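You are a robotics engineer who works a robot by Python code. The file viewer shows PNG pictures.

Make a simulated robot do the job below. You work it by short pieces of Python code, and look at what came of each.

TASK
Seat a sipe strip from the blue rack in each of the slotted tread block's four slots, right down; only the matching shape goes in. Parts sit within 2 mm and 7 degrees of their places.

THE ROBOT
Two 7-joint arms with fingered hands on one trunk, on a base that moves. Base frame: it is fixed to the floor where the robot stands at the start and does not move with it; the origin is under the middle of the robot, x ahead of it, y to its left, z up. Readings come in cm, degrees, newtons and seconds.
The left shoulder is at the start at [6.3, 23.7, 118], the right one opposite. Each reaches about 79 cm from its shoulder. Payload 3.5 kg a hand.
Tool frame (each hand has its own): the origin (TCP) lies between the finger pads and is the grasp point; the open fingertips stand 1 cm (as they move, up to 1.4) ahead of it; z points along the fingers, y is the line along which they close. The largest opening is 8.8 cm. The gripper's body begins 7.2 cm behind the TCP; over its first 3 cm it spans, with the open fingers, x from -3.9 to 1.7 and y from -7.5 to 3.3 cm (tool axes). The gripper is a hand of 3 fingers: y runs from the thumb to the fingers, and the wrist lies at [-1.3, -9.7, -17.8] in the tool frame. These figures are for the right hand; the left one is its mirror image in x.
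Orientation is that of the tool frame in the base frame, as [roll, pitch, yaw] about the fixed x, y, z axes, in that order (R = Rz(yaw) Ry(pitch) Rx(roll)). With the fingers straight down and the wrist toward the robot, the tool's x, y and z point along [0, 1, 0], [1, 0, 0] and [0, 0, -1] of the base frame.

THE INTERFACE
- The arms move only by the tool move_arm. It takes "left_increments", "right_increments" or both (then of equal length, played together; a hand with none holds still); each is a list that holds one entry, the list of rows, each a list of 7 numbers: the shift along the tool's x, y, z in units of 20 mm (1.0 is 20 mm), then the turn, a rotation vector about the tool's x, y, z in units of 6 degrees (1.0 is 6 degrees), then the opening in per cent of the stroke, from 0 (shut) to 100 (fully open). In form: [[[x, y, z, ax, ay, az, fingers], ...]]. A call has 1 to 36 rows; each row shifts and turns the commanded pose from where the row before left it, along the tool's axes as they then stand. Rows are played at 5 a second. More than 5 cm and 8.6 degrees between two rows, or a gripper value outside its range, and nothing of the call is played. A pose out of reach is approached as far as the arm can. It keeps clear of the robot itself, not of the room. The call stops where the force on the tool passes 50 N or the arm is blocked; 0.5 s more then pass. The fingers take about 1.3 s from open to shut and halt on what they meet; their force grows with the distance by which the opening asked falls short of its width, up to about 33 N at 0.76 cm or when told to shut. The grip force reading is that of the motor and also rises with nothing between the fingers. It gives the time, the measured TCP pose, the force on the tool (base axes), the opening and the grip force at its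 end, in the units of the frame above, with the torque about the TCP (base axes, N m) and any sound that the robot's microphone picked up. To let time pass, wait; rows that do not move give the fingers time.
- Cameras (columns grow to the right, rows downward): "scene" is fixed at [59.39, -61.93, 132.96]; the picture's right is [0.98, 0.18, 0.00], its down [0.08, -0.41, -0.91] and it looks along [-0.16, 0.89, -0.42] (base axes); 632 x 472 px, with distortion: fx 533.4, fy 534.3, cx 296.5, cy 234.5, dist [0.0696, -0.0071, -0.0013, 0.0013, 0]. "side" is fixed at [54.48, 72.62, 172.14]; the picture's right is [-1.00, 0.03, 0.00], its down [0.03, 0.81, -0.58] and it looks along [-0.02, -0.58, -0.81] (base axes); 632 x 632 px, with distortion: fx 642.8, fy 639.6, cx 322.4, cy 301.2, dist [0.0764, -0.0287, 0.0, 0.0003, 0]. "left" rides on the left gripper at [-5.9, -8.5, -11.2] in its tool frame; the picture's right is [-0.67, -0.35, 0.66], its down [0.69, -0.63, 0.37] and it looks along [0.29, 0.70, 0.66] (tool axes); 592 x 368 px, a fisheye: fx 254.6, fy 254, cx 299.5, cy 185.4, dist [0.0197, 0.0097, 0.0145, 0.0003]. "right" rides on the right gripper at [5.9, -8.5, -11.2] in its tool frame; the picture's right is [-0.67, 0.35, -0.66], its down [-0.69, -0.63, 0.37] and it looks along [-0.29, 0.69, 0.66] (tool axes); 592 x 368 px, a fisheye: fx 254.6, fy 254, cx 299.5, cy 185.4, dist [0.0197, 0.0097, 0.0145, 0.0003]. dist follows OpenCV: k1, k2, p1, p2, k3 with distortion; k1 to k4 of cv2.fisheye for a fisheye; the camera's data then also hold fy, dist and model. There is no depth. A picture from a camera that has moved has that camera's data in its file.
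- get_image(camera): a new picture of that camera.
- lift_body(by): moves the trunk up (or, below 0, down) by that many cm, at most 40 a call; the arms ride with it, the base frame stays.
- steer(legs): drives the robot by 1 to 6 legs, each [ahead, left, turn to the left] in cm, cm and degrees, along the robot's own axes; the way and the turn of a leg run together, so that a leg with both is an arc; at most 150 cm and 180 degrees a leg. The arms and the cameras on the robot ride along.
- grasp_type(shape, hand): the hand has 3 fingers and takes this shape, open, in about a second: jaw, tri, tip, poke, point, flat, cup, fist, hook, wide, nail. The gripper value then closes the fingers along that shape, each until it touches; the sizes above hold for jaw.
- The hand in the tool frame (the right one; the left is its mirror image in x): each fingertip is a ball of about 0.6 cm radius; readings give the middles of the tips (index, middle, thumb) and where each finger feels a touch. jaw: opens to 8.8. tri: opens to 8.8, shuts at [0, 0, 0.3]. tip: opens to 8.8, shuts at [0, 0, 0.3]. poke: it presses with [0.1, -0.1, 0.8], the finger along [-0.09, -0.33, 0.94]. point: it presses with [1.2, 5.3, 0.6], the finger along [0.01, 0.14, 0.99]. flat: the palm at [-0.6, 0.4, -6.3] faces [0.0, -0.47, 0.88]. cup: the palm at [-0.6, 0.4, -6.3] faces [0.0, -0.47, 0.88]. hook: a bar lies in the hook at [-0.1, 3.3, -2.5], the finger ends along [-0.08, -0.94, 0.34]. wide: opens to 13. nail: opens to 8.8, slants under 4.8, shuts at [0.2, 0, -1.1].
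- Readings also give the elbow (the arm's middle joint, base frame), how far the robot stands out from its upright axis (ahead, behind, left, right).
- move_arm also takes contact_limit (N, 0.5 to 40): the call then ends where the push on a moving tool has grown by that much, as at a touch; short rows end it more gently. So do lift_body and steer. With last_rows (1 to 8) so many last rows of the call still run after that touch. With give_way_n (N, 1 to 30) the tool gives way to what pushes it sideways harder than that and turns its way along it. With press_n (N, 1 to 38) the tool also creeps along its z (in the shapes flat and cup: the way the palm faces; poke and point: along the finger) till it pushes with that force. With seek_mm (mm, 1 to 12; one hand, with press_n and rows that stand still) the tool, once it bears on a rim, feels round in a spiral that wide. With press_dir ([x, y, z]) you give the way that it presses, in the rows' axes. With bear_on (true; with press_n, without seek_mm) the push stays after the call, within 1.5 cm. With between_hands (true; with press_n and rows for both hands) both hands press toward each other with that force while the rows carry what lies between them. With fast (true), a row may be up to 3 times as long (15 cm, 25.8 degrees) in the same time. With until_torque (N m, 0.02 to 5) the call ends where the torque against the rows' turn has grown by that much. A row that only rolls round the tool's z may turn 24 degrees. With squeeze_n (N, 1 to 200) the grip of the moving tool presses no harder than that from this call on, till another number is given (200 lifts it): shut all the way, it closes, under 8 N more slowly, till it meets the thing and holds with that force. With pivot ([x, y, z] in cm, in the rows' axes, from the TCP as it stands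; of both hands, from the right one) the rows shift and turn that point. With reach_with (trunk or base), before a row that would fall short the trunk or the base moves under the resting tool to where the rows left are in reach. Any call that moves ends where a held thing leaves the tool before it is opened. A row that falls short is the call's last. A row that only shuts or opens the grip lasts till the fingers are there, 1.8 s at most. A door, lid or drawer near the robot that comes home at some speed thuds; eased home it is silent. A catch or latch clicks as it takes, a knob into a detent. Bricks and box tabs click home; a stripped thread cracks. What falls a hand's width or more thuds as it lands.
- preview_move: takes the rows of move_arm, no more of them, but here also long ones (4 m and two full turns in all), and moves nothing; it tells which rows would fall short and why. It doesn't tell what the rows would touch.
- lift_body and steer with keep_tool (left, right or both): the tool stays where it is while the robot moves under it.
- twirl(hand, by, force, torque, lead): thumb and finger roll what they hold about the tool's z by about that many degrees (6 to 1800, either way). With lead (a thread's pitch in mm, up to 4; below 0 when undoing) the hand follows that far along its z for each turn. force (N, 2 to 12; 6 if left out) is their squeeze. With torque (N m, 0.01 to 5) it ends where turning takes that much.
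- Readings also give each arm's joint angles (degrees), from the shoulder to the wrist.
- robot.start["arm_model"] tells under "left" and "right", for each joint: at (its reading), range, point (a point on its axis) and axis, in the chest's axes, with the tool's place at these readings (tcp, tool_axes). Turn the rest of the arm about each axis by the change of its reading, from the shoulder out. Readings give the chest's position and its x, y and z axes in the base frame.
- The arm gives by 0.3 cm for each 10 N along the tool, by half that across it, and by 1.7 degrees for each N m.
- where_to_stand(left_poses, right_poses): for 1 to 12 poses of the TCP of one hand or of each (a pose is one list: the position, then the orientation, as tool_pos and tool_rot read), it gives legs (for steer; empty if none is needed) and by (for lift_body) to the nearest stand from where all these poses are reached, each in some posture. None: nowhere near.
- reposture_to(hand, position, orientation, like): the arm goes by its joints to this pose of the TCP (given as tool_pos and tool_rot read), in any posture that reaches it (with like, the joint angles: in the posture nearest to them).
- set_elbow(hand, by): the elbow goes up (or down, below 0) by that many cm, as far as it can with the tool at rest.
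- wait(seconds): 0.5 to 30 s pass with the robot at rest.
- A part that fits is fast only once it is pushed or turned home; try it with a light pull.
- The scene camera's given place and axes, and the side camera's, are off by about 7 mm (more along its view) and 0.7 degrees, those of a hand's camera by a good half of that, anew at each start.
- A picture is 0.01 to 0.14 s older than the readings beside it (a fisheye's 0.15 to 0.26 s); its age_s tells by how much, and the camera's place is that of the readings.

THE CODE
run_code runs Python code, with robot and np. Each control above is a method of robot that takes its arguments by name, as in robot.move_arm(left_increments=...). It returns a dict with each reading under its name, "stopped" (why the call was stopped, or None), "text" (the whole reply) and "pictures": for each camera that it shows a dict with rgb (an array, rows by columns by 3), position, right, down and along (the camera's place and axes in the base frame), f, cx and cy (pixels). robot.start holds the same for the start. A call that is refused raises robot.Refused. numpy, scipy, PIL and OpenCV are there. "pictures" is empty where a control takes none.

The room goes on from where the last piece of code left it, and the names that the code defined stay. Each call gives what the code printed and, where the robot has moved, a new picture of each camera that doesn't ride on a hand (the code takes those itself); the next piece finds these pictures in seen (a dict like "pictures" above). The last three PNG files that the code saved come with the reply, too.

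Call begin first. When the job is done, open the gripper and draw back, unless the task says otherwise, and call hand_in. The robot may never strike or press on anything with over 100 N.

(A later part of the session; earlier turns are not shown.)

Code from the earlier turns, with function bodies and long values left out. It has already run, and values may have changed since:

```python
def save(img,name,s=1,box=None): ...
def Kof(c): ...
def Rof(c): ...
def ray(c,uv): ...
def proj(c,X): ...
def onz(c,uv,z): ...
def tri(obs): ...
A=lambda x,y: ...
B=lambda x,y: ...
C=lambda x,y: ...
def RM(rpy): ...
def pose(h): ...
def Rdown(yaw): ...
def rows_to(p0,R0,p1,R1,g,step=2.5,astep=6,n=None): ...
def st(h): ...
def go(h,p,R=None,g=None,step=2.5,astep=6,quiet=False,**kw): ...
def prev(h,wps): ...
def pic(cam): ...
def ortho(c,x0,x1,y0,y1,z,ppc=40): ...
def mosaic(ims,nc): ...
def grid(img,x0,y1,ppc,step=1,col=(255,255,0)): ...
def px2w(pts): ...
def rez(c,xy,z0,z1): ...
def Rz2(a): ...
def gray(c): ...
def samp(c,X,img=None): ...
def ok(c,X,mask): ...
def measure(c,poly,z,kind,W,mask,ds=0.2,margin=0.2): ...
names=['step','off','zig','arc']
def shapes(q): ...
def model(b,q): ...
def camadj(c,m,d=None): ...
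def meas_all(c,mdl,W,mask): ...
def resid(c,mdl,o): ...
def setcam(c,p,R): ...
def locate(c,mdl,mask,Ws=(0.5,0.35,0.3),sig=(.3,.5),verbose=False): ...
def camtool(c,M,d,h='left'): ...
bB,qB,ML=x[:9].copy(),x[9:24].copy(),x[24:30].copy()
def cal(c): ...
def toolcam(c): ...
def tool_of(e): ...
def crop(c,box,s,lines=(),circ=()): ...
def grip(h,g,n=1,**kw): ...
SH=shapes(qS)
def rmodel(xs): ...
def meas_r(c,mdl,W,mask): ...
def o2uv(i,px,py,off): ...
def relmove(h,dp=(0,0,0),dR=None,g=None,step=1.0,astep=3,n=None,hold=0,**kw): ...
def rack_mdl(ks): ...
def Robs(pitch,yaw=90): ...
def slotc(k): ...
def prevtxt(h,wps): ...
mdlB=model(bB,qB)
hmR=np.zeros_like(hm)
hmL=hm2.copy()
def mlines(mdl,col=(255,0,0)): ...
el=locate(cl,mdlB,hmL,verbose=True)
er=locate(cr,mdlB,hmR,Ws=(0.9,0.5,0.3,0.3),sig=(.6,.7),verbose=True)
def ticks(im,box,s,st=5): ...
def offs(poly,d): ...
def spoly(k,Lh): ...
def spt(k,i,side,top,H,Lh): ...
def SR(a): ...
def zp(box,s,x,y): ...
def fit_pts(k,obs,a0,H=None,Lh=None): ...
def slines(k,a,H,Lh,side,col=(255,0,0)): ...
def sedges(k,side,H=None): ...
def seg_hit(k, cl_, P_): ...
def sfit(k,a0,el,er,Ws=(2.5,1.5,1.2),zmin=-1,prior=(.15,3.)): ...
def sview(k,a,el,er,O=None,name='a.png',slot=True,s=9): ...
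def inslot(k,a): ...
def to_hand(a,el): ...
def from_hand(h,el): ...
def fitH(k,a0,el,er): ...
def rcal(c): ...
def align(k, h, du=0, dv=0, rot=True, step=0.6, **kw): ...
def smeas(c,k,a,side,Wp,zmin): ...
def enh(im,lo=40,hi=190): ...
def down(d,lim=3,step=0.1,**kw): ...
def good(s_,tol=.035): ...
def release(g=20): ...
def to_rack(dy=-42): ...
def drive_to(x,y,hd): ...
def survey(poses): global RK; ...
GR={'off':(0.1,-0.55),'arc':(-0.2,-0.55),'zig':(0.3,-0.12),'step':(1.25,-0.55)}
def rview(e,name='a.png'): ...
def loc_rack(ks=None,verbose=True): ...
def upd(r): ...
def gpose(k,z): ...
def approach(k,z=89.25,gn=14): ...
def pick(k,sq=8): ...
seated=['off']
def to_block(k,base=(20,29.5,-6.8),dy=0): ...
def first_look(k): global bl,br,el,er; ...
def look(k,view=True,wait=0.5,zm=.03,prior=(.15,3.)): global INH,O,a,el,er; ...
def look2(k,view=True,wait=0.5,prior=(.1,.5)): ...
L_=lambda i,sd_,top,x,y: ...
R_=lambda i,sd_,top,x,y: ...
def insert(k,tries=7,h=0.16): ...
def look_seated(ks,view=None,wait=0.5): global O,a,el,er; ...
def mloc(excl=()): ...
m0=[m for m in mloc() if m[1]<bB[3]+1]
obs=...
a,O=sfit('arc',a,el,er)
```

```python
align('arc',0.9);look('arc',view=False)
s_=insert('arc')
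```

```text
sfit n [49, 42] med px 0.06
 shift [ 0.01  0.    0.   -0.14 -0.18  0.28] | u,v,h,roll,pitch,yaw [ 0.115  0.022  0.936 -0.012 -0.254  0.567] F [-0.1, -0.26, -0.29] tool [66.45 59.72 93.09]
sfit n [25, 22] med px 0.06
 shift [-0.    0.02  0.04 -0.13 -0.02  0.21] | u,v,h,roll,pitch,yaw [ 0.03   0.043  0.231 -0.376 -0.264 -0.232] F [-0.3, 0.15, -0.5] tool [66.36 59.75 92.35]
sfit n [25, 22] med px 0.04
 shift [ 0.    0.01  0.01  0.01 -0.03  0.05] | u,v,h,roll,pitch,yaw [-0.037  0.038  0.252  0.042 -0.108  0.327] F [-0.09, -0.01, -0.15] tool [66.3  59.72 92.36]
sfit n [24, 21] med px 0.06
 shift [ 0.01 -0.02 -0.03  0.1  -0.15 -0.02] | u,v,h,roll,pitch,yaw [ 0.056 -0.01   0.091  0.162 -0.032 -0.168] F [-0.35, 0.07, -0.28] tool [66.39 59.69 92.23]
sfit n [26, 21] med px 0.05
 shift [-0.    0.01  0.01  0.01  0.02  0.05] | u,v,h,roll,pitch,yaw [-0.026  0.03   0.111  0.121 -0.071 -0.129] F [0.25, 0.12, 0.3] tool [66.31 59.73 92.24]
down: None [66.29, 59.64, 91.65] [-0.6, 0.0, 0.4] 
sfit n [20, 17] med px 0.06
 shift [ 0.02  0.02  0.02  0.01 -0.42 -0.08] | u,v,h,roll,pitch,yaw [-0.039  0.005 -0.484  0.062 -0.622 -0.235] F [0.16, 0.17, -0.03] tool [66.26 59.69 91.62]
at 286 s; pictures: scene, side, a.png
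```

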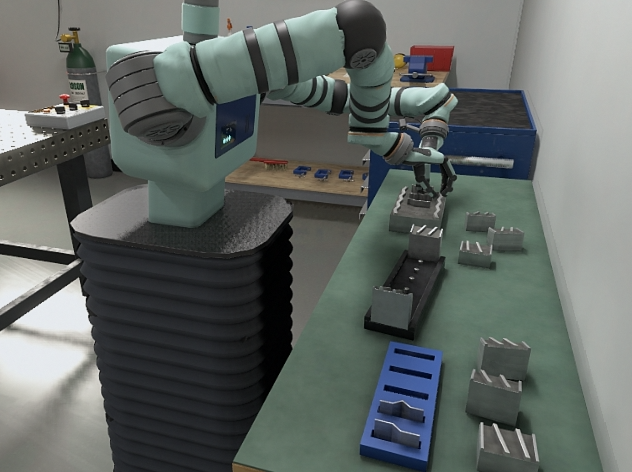

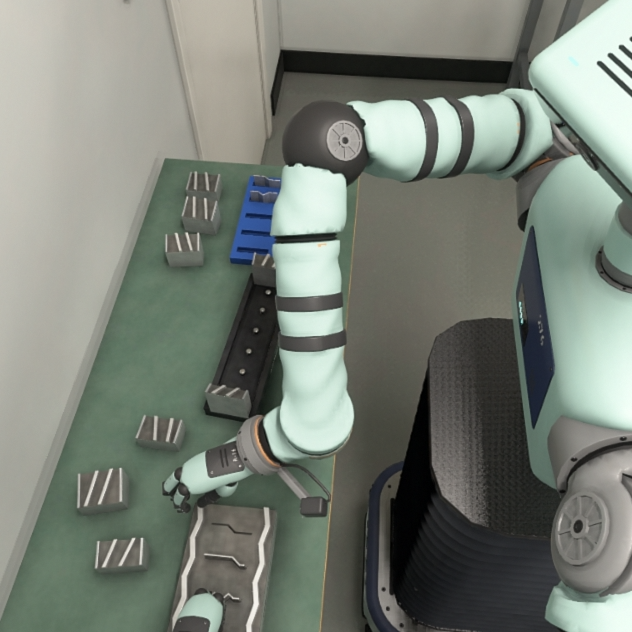

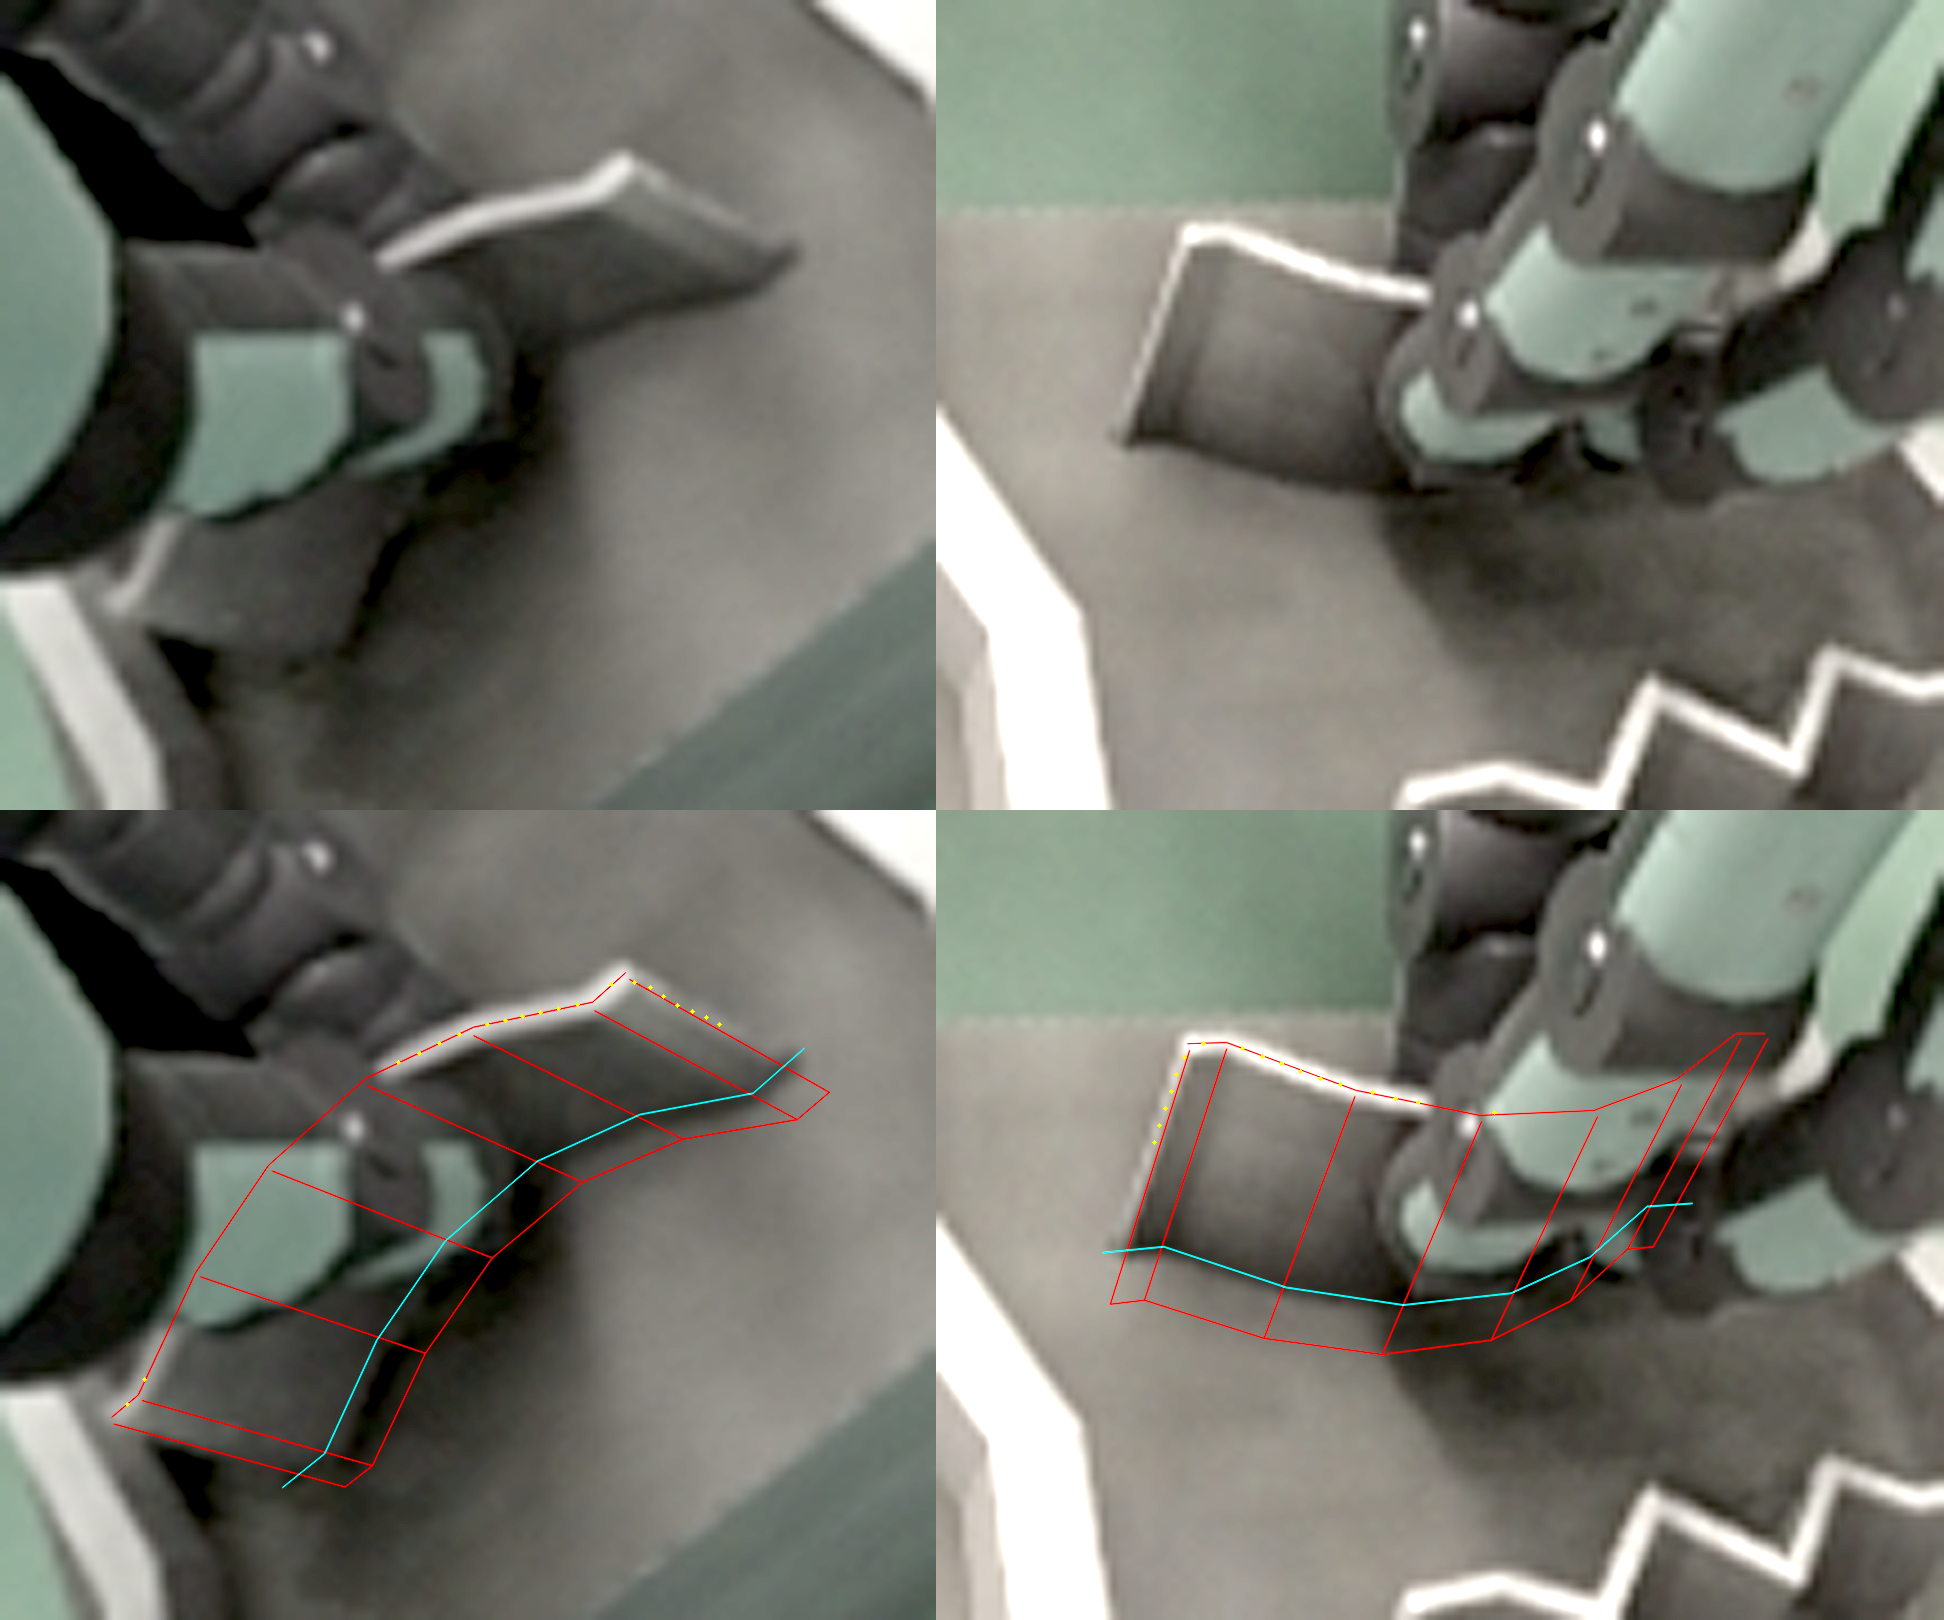

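```python
down(0.7,lim=4);s_=look2('arc',view=False)
if s_[2]<-0.9:
    release();seated.append('arc');relmove('left',(3,0,1));look_seated(seated,'arc')
else: sview('arc',a,el,er,O)
```

```text
down: stopped in row 7 (left hand): the force on the tool changed by as much as was asked; the commanded pose now lies on the row's line, as far along as the tool got [66.27, 59.66, 91.03] [1.0, -0.5, 1.0] 
sfit n [16, 12] med px 0.05
 shift [ 0.05  0.    0.04  0.08  0.35 -0.07] | u,v,h,roll,pitch,yaw [-0.057  0.03  -0.977  0.233 -0.091 -0.289] F [1.71, -0.43, 1.9] tool [66.21 59.7  91.09]
left pos [66.38, 59.77, 95.18] rot [176.3, -0.6, -6.3] F [0.3, -0.6, -0.5] T [0.02, 0.0, 0.0] w 1.72 gf 0.0 stop None
sfit n [32, 33] med px 0.01
off [-0.01  -0.014 -0.97  -0.568  0.119 -0.006] top over block 1.51
sfit n [37, 42] med px 0.04
zig [ 0.016  0.033 -0.969  1.026  0.01   0.033] top over block 1.51
sfit n [30, 32] med px 0.05
arc [-0.041 -0.015 -0.977 -0.507  0.086 -0.444] top over block 1.50
at 294 s; pictures: scene, side, a.png
```

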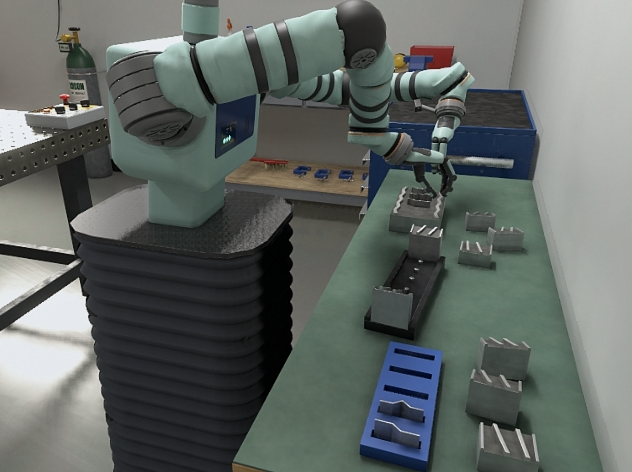

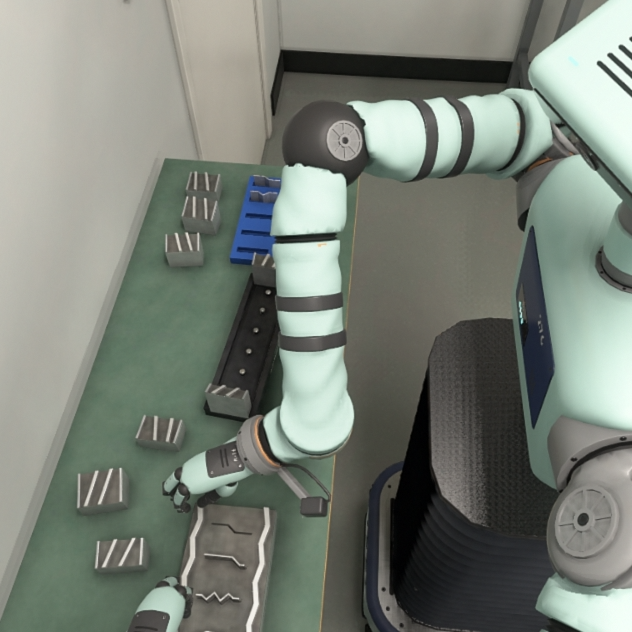

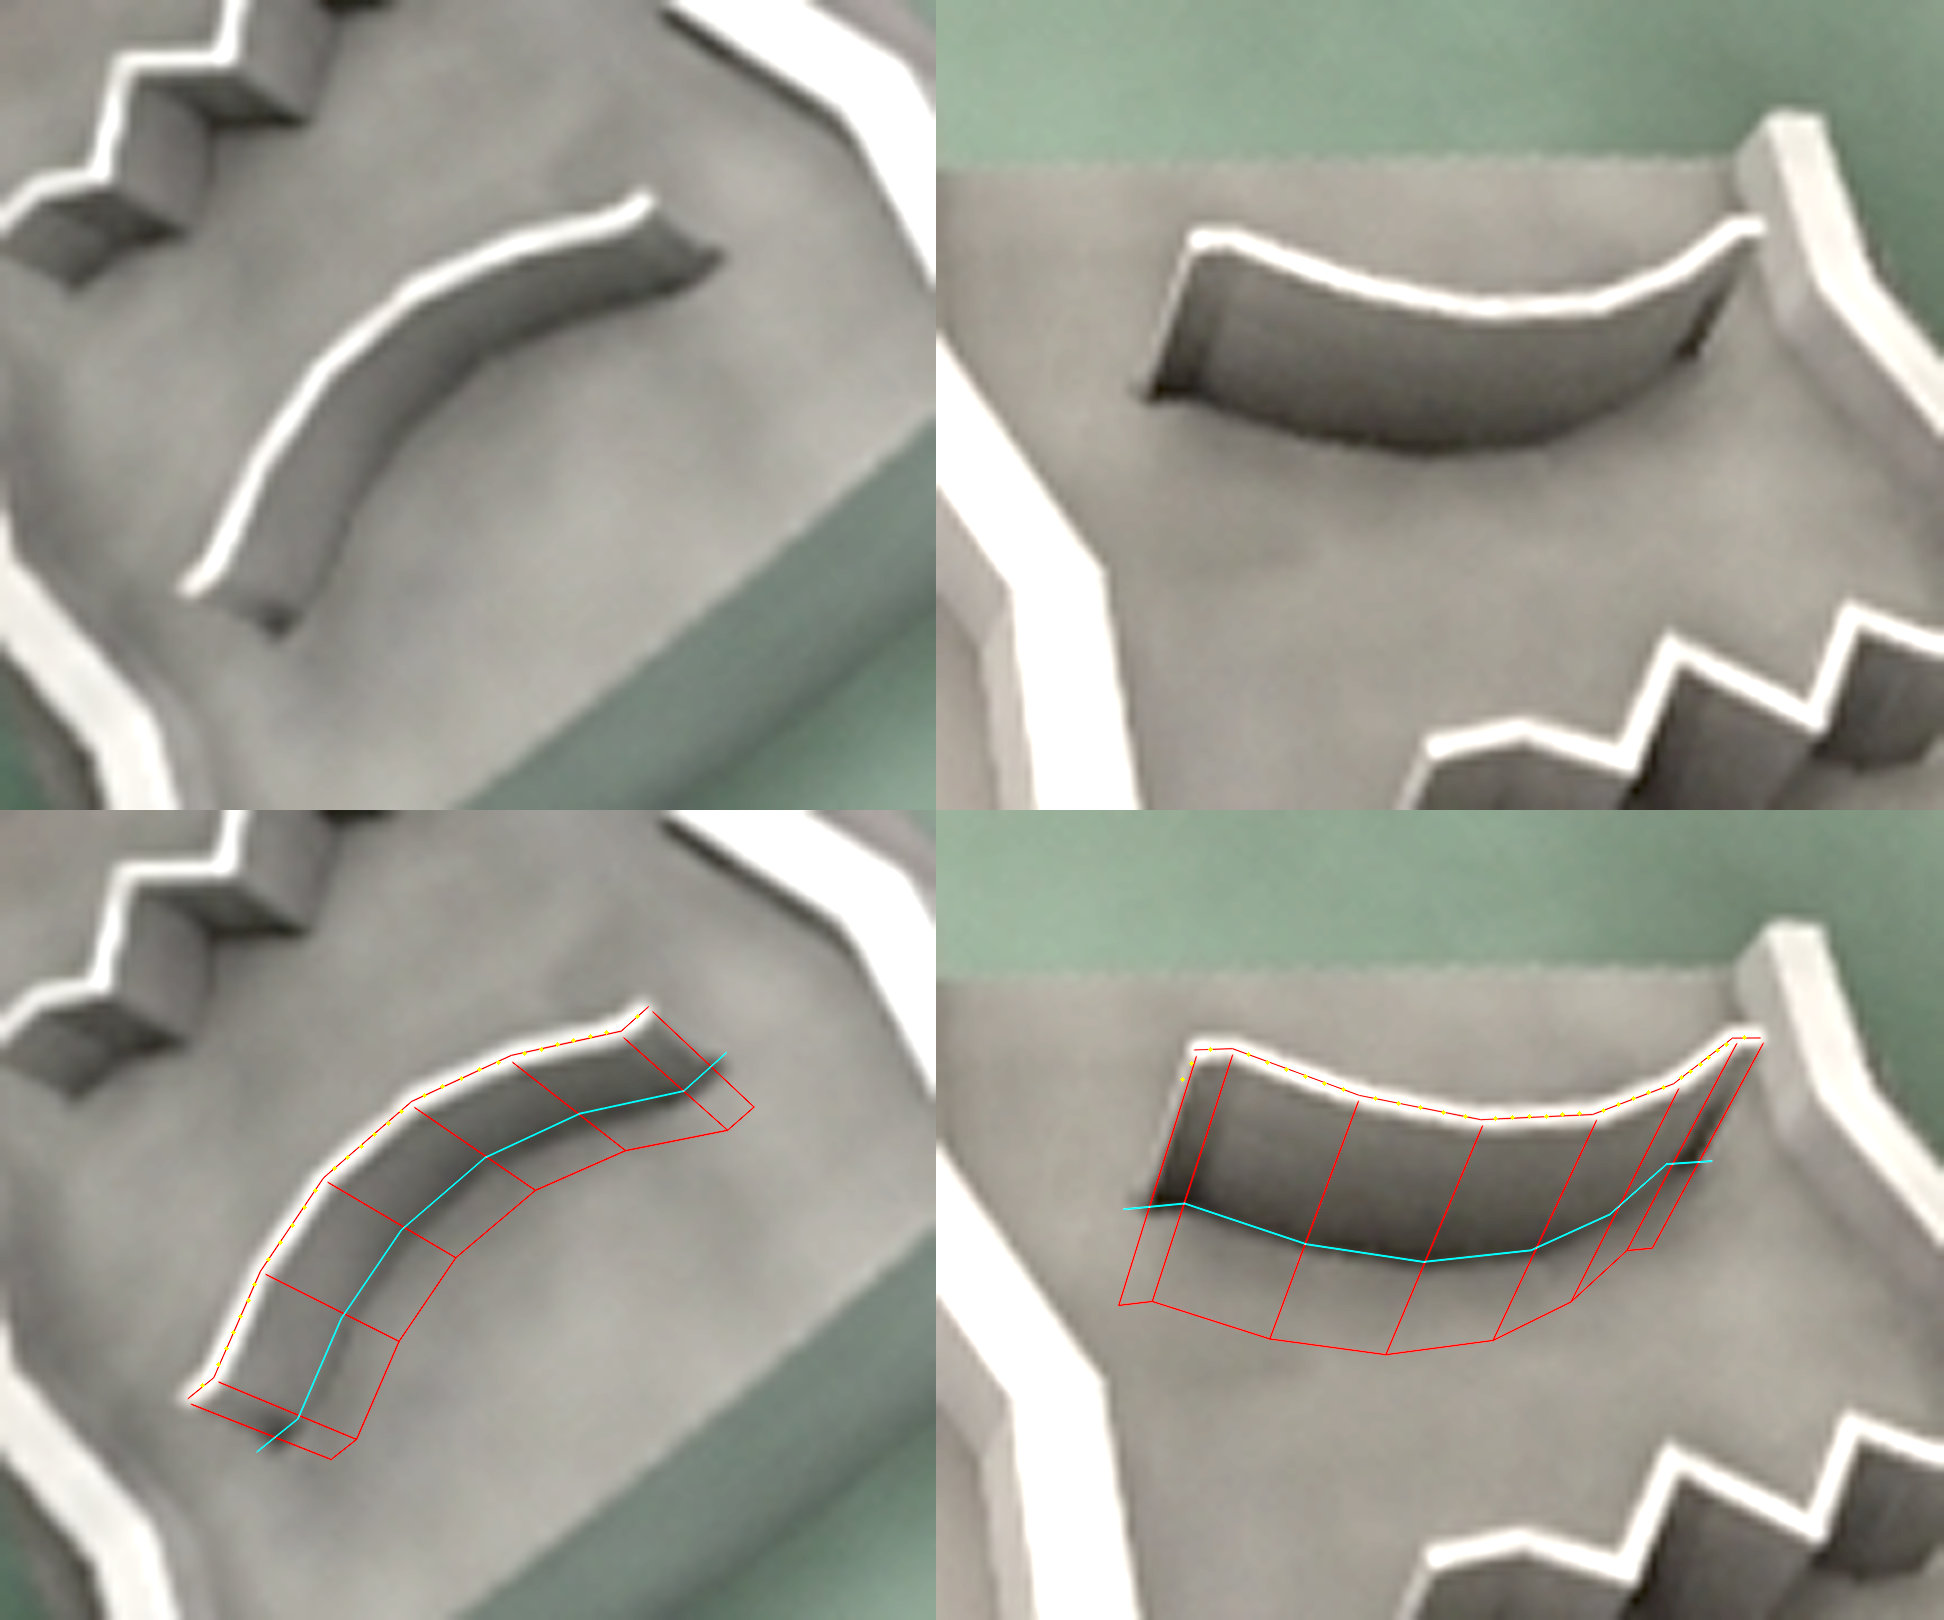

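```python
def to_rack():
    p,R=pose('right');go('right',[p[0],p[1]-3,100],R,quiet=True)
    go('right',[66,30,103],Robs(10,100),quiet=True);go('right',[66,8,110],Rdown(85),quiet=True)
    p,R=pose('left');go('left',[p[0],p[1],100],R,quiet=True)
    go('left',[68,50,102],Rdown(-7.3),g=25,quiet=True)
    drive_to(15.0,-15,-6.8)
to_rack();st('right');st('left')
Vs=survey([([65,-12,97],Rdown(-8)),([65,-18,96],Rdown(-8)),([65,-15,96],Rdown(15))])
GR['step']=(1.15,-0.45)
e=approach('step',gn=16)
```

```text
base [14.58, -15.7, -7.1] None
right pos [59.43, -43.41, 109.97] rot [-179.8, 0.4, 84.0] F [0.1, -0.6, 0.8] T [0.02, -0.03, 0.02] w 0.64 gf 0.1 stop None
left pos [62.54, -1.89, 101.82] rot [-179.8, -0.2, -7.9] F [-0.2, -0.8, -0.3] T [-0.02, -0.01, 0.02] w 2.09 gf 0.0 stop None
step [ 61.69  -14.819  -8.262  89.521] moved [ 0.02  0.01  0.02 -0.  ]
V [ 62.25  -10.892  -8.262  89.525] moved [0.01 0.   0.   0.  ]
[45, 45, 45] 0.07399265546275215
left pos [62.76, -15.48, 91.43] rot [-179.8, 0.1, -8.2] F [0.0, -0.3, -0.9] T [0.01, 0.0, -0.01] w 2.09 gf 0.1 stop None
rack loc n 36 d [ 0.045 -0.009  0.003 -0.006 -0.007  0.018] tool [ 62.738 -15.519  91.444] [-179.732    0.091   -8.184]
rack loc n 30 d [ 0.052  0.04   0.021  0.    -0.006  0.019] tool [ 62.809 -15.559  89.214] [179.79   -0.041  -8.202]
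want [ 62.763 -15.429  89.25 ]
rack loc n 30 d [ 0.05   0.05   0.034 -0.002 -0.004  0.024] tool [ 62.808 -15.549  89.231] [179.787  -0.04   -8.194]
at 318 s; pictures: scene, side, a.png
```

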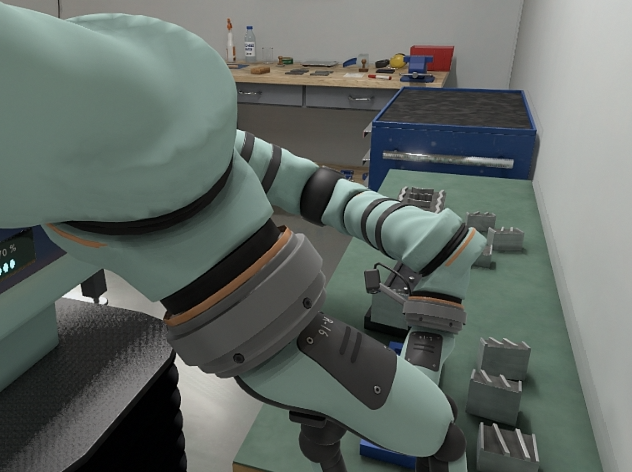

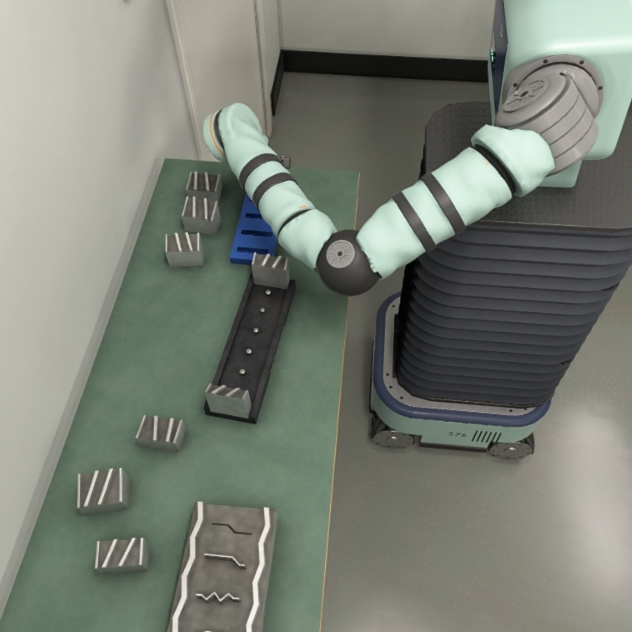

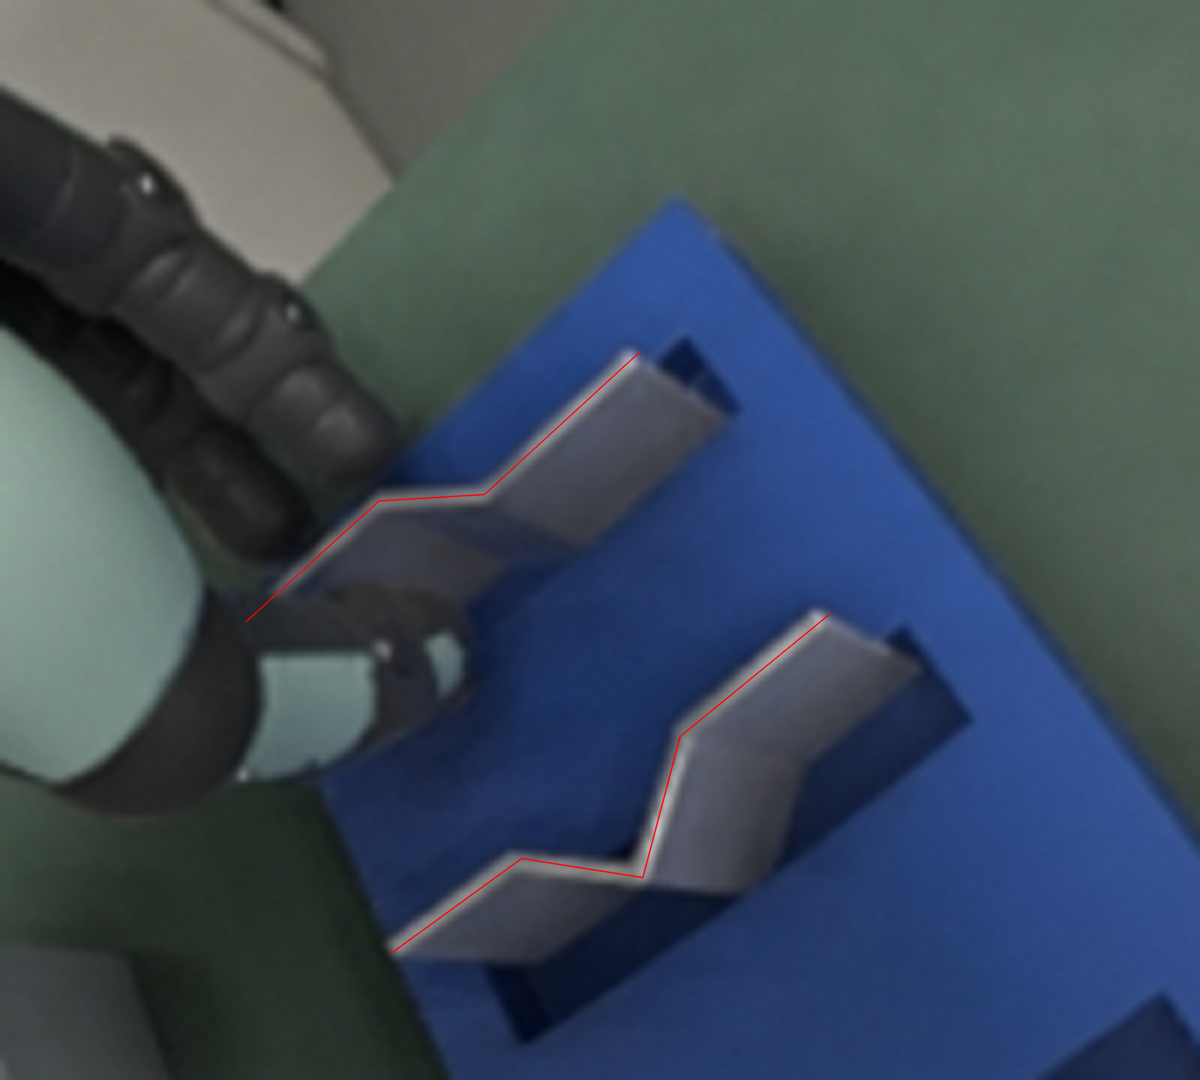

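```python
relmove('left',(-0.05,0.08,0.0));e=loc_rack()
c0,c1=pick('step')
```

```text
rack loc n 31 d [ 0.123 -0.042  0.082 -0.027 -0.028  0.024] tool [ 62.781 -15.476  89.221] [179.779   0.013  -8.154]
[[-0.48, 0.39, 0.37], [1.05, 0.36, 0.27], [0.0, -0.56, 0.26]] [[-0.64, -0.05, 0.23], [0.92, -0.13, 0.34], [0.03, -0.15, 0.24]] 0.0 8.1 [0.12, -0.52, 0.2]
left pos [62.64, -15.33, 90.26] rot [179.8, 0.0, -8.2] F [-1.2, -0.2, -0.3] T [0.01, -0.02, 0.02] w 0.0 gf 7.9 stop None
left pos [62.59, -15.43, 93.32] rot [179.8, 0.0, -8.2] F [0.0, -0.7, -0.1] T [0.04, 0.01, 0.02] w 0.0 gf 7.8 stop None
[[-0.48, 0.39, 0.37], [0.92, 0.29, 0.3], [-0.03, -0.58, 0.12]] [[-0.5, 0.0, 0.33], [0.78, -0.19, 0.31], [-0.01, -0.18, 0.36]]
at 325 s; pictures: scene, side, a.png
```

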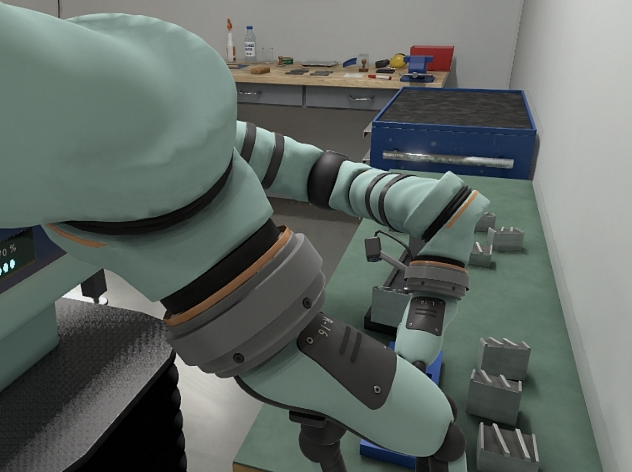

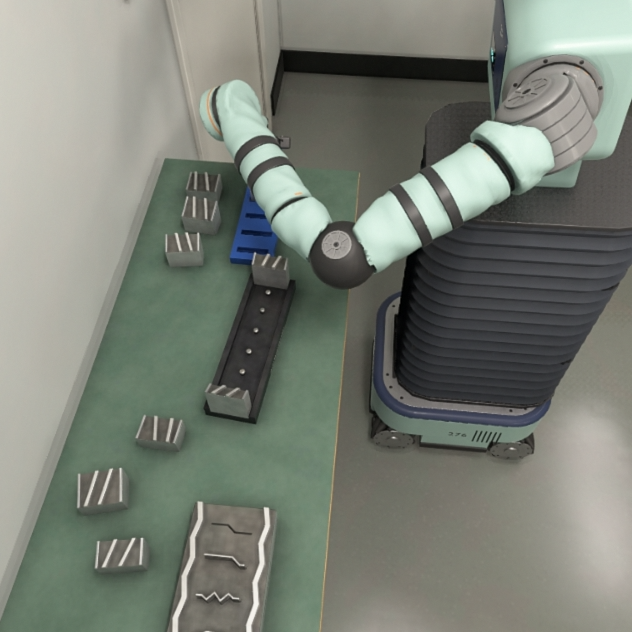

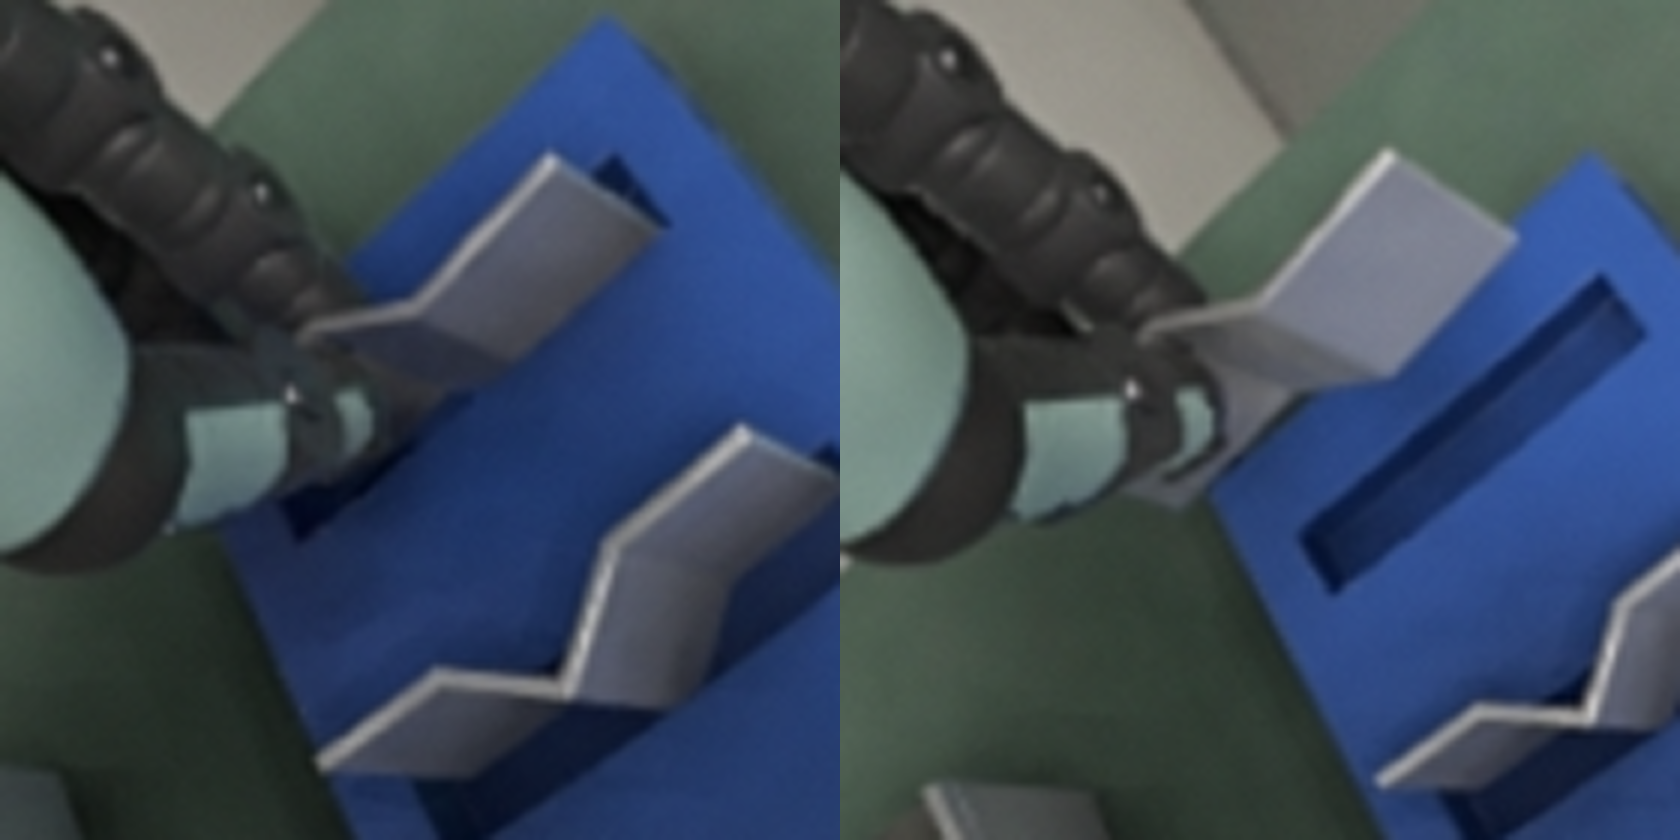

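```python
inrack=['V']
to_block('step',base=(19.5,27,-6.8),dy=-3);first_look('step')
```

```text
base [19.68, 26.14, -8.4] None
left pos [66.08, 47.4, 95.87] rot [-179.8, 0.1, -7.5] F [0.7, 0.4, 0.0] T [-0.04, 0.0, -0.02] w 0.0 gf 8.1 stop None
every row is in reach
right pos [69.1, 37.24, 95.04] rot [160.0, -0.3, 99.9] F [0.0, -0.1, 0.3] T [0.03, -0.01, 0.01] w 0.64 gf 0.1 stop None
loc n 161 med 0.0512479638063071 d [ 0.037  0.04   0.028 -0.009  0.209 -0.014]
loc n 133 med 0.05026844070962858 d [-0.095 -0.064 -0.081  0.12  -0.064  0.018]
at 344 s; pictures: scene, side, b.png, c.png
```

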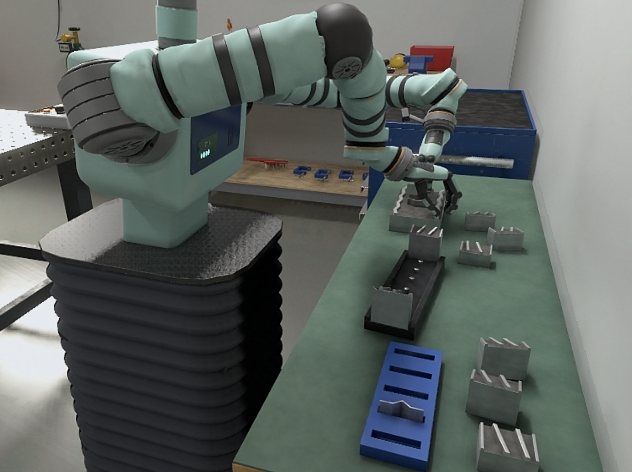

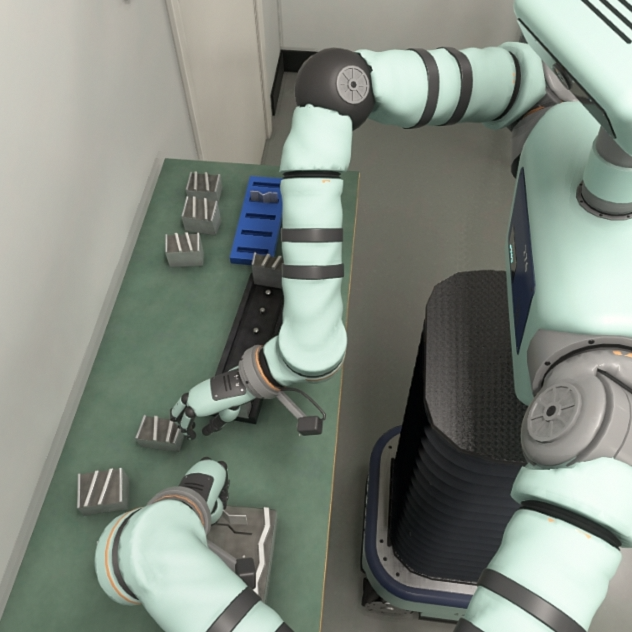

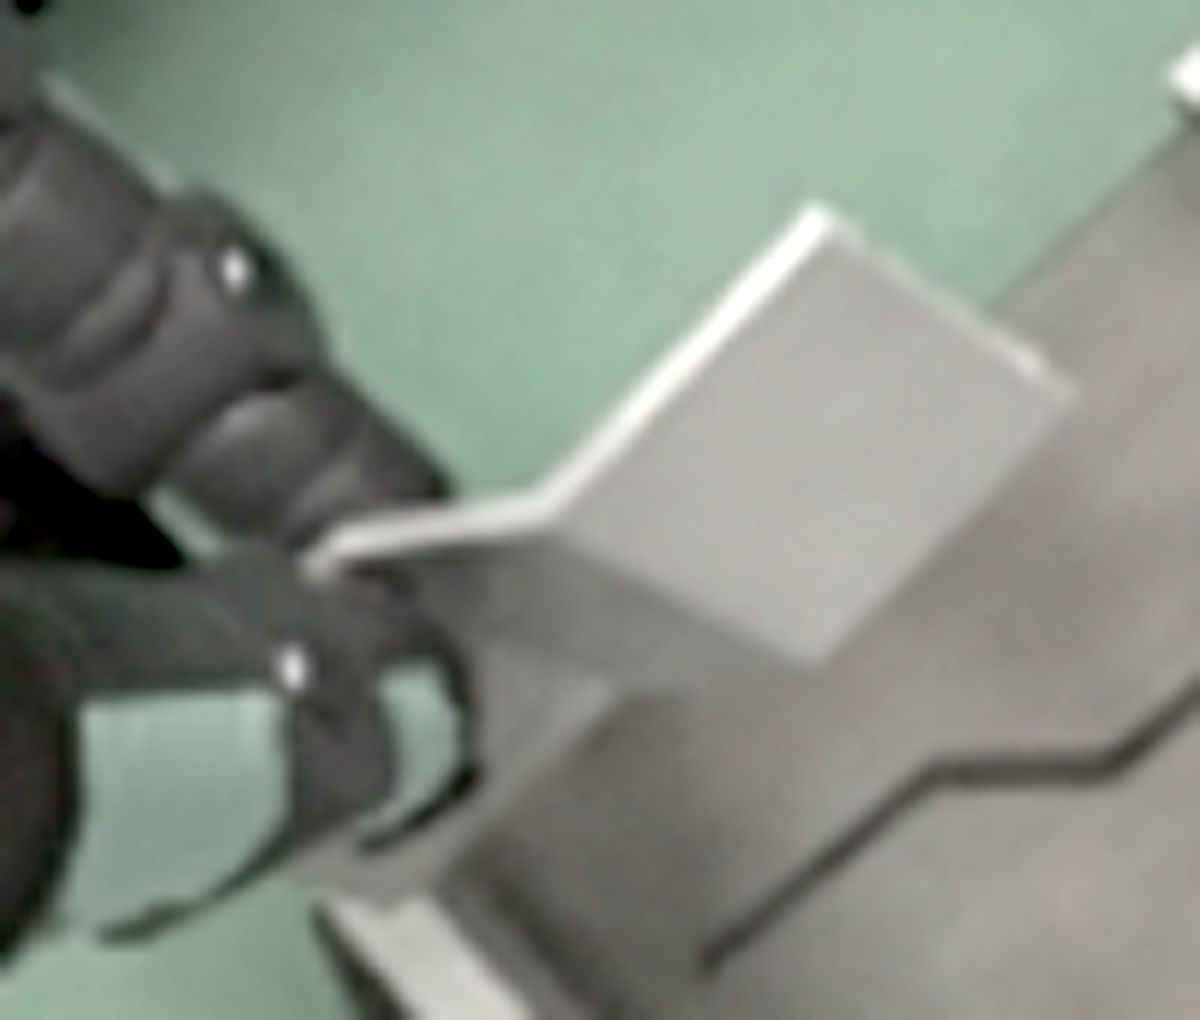

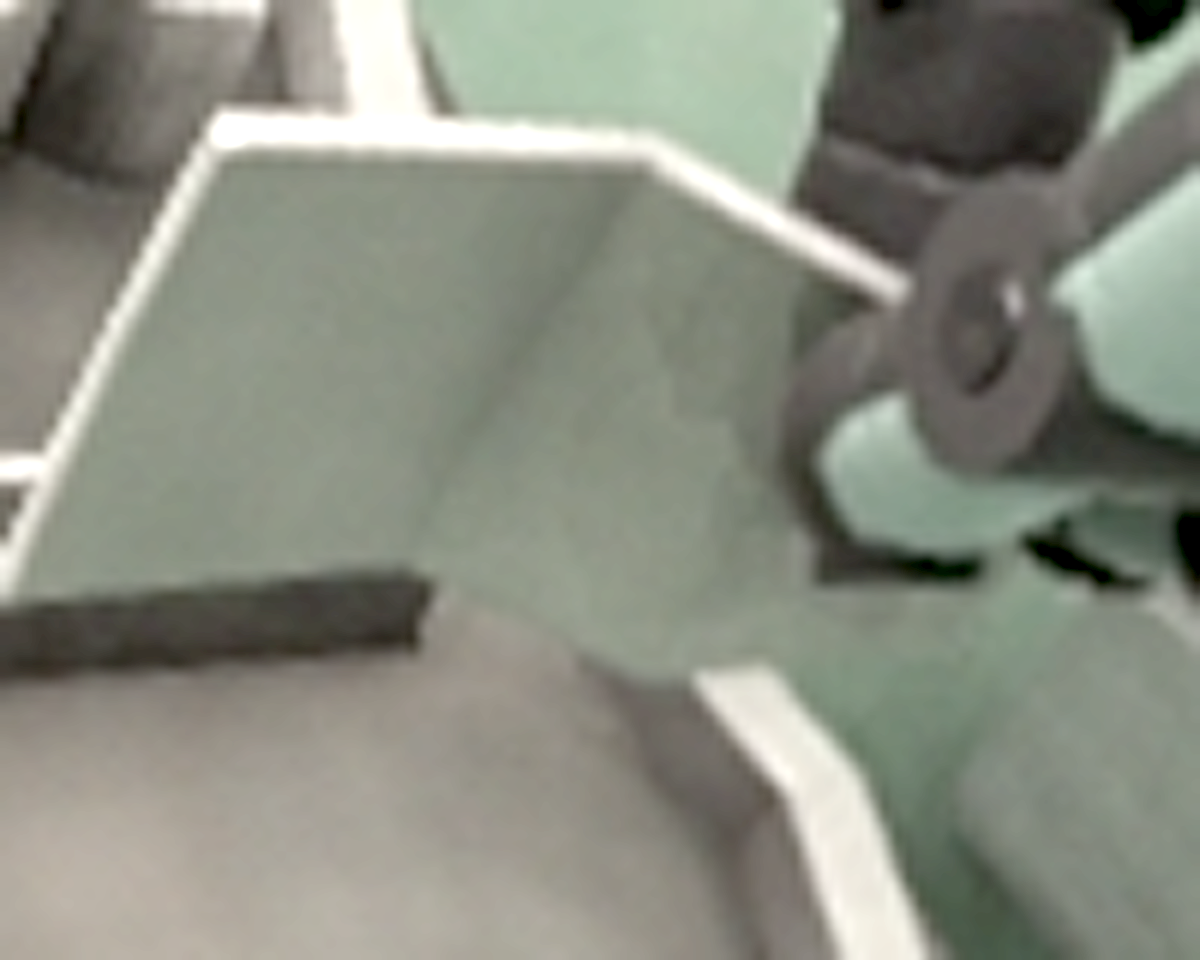

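```python
obs=[L_(0,0,1,818,215),L_(1,0,1,545,508),L_(2,0,1,335,545),L_(0,1,0,1078,395),L_(1,1,0,820,665),L_(2,1,0,622,690),L_(3,1,0,395,910),
R_(0,0,1,222,130),R_(1,0,1,648,148),R_(0,-1,0,8,607),R_(1,-1,0,405,568),R_(2,-1,0,630,680)]
a=fit_pts('step',obs,[65,48,94,0,0,-7]);print(a)
a,O=sfit('step',a,el,er);print(inslot('step',a));INH=to_hand(a,el)
align('step',1.2);look('step')
```

```text
res [[-0.3, 0.0], [-1.0, 0.2], [-0.2, -0.0], [-0.0, 0.3], [-0.2, -0.3], [0.3, -0.2], [0.0, 0.2], [-0.2, 0.1], [-0.7, -0.0], [-0.1, -0.0], [-0.9, -0.1], [0.8, 0.1]]
[65.14  48.171 93.59   4.489  0.709 -3.446  2.495  2.469]
sfit n [53, 58] med px 0.09
[0.098 0.11  3.812 4.083 1.063 3.681]
sfit n [55, 60] med px 0.09
 shift [ 0.    0.02  0.    0.66 -0.23 -0.46] | u,v,h,roll,pitch,yaw [-0.113 -0.044  1.158  0.462  0.059 -0.027] F [0.08, -0.05, 0.29] tool [65.87 47.44 93.3 ]
at 346 s; pictures: scene, side, a.png
```

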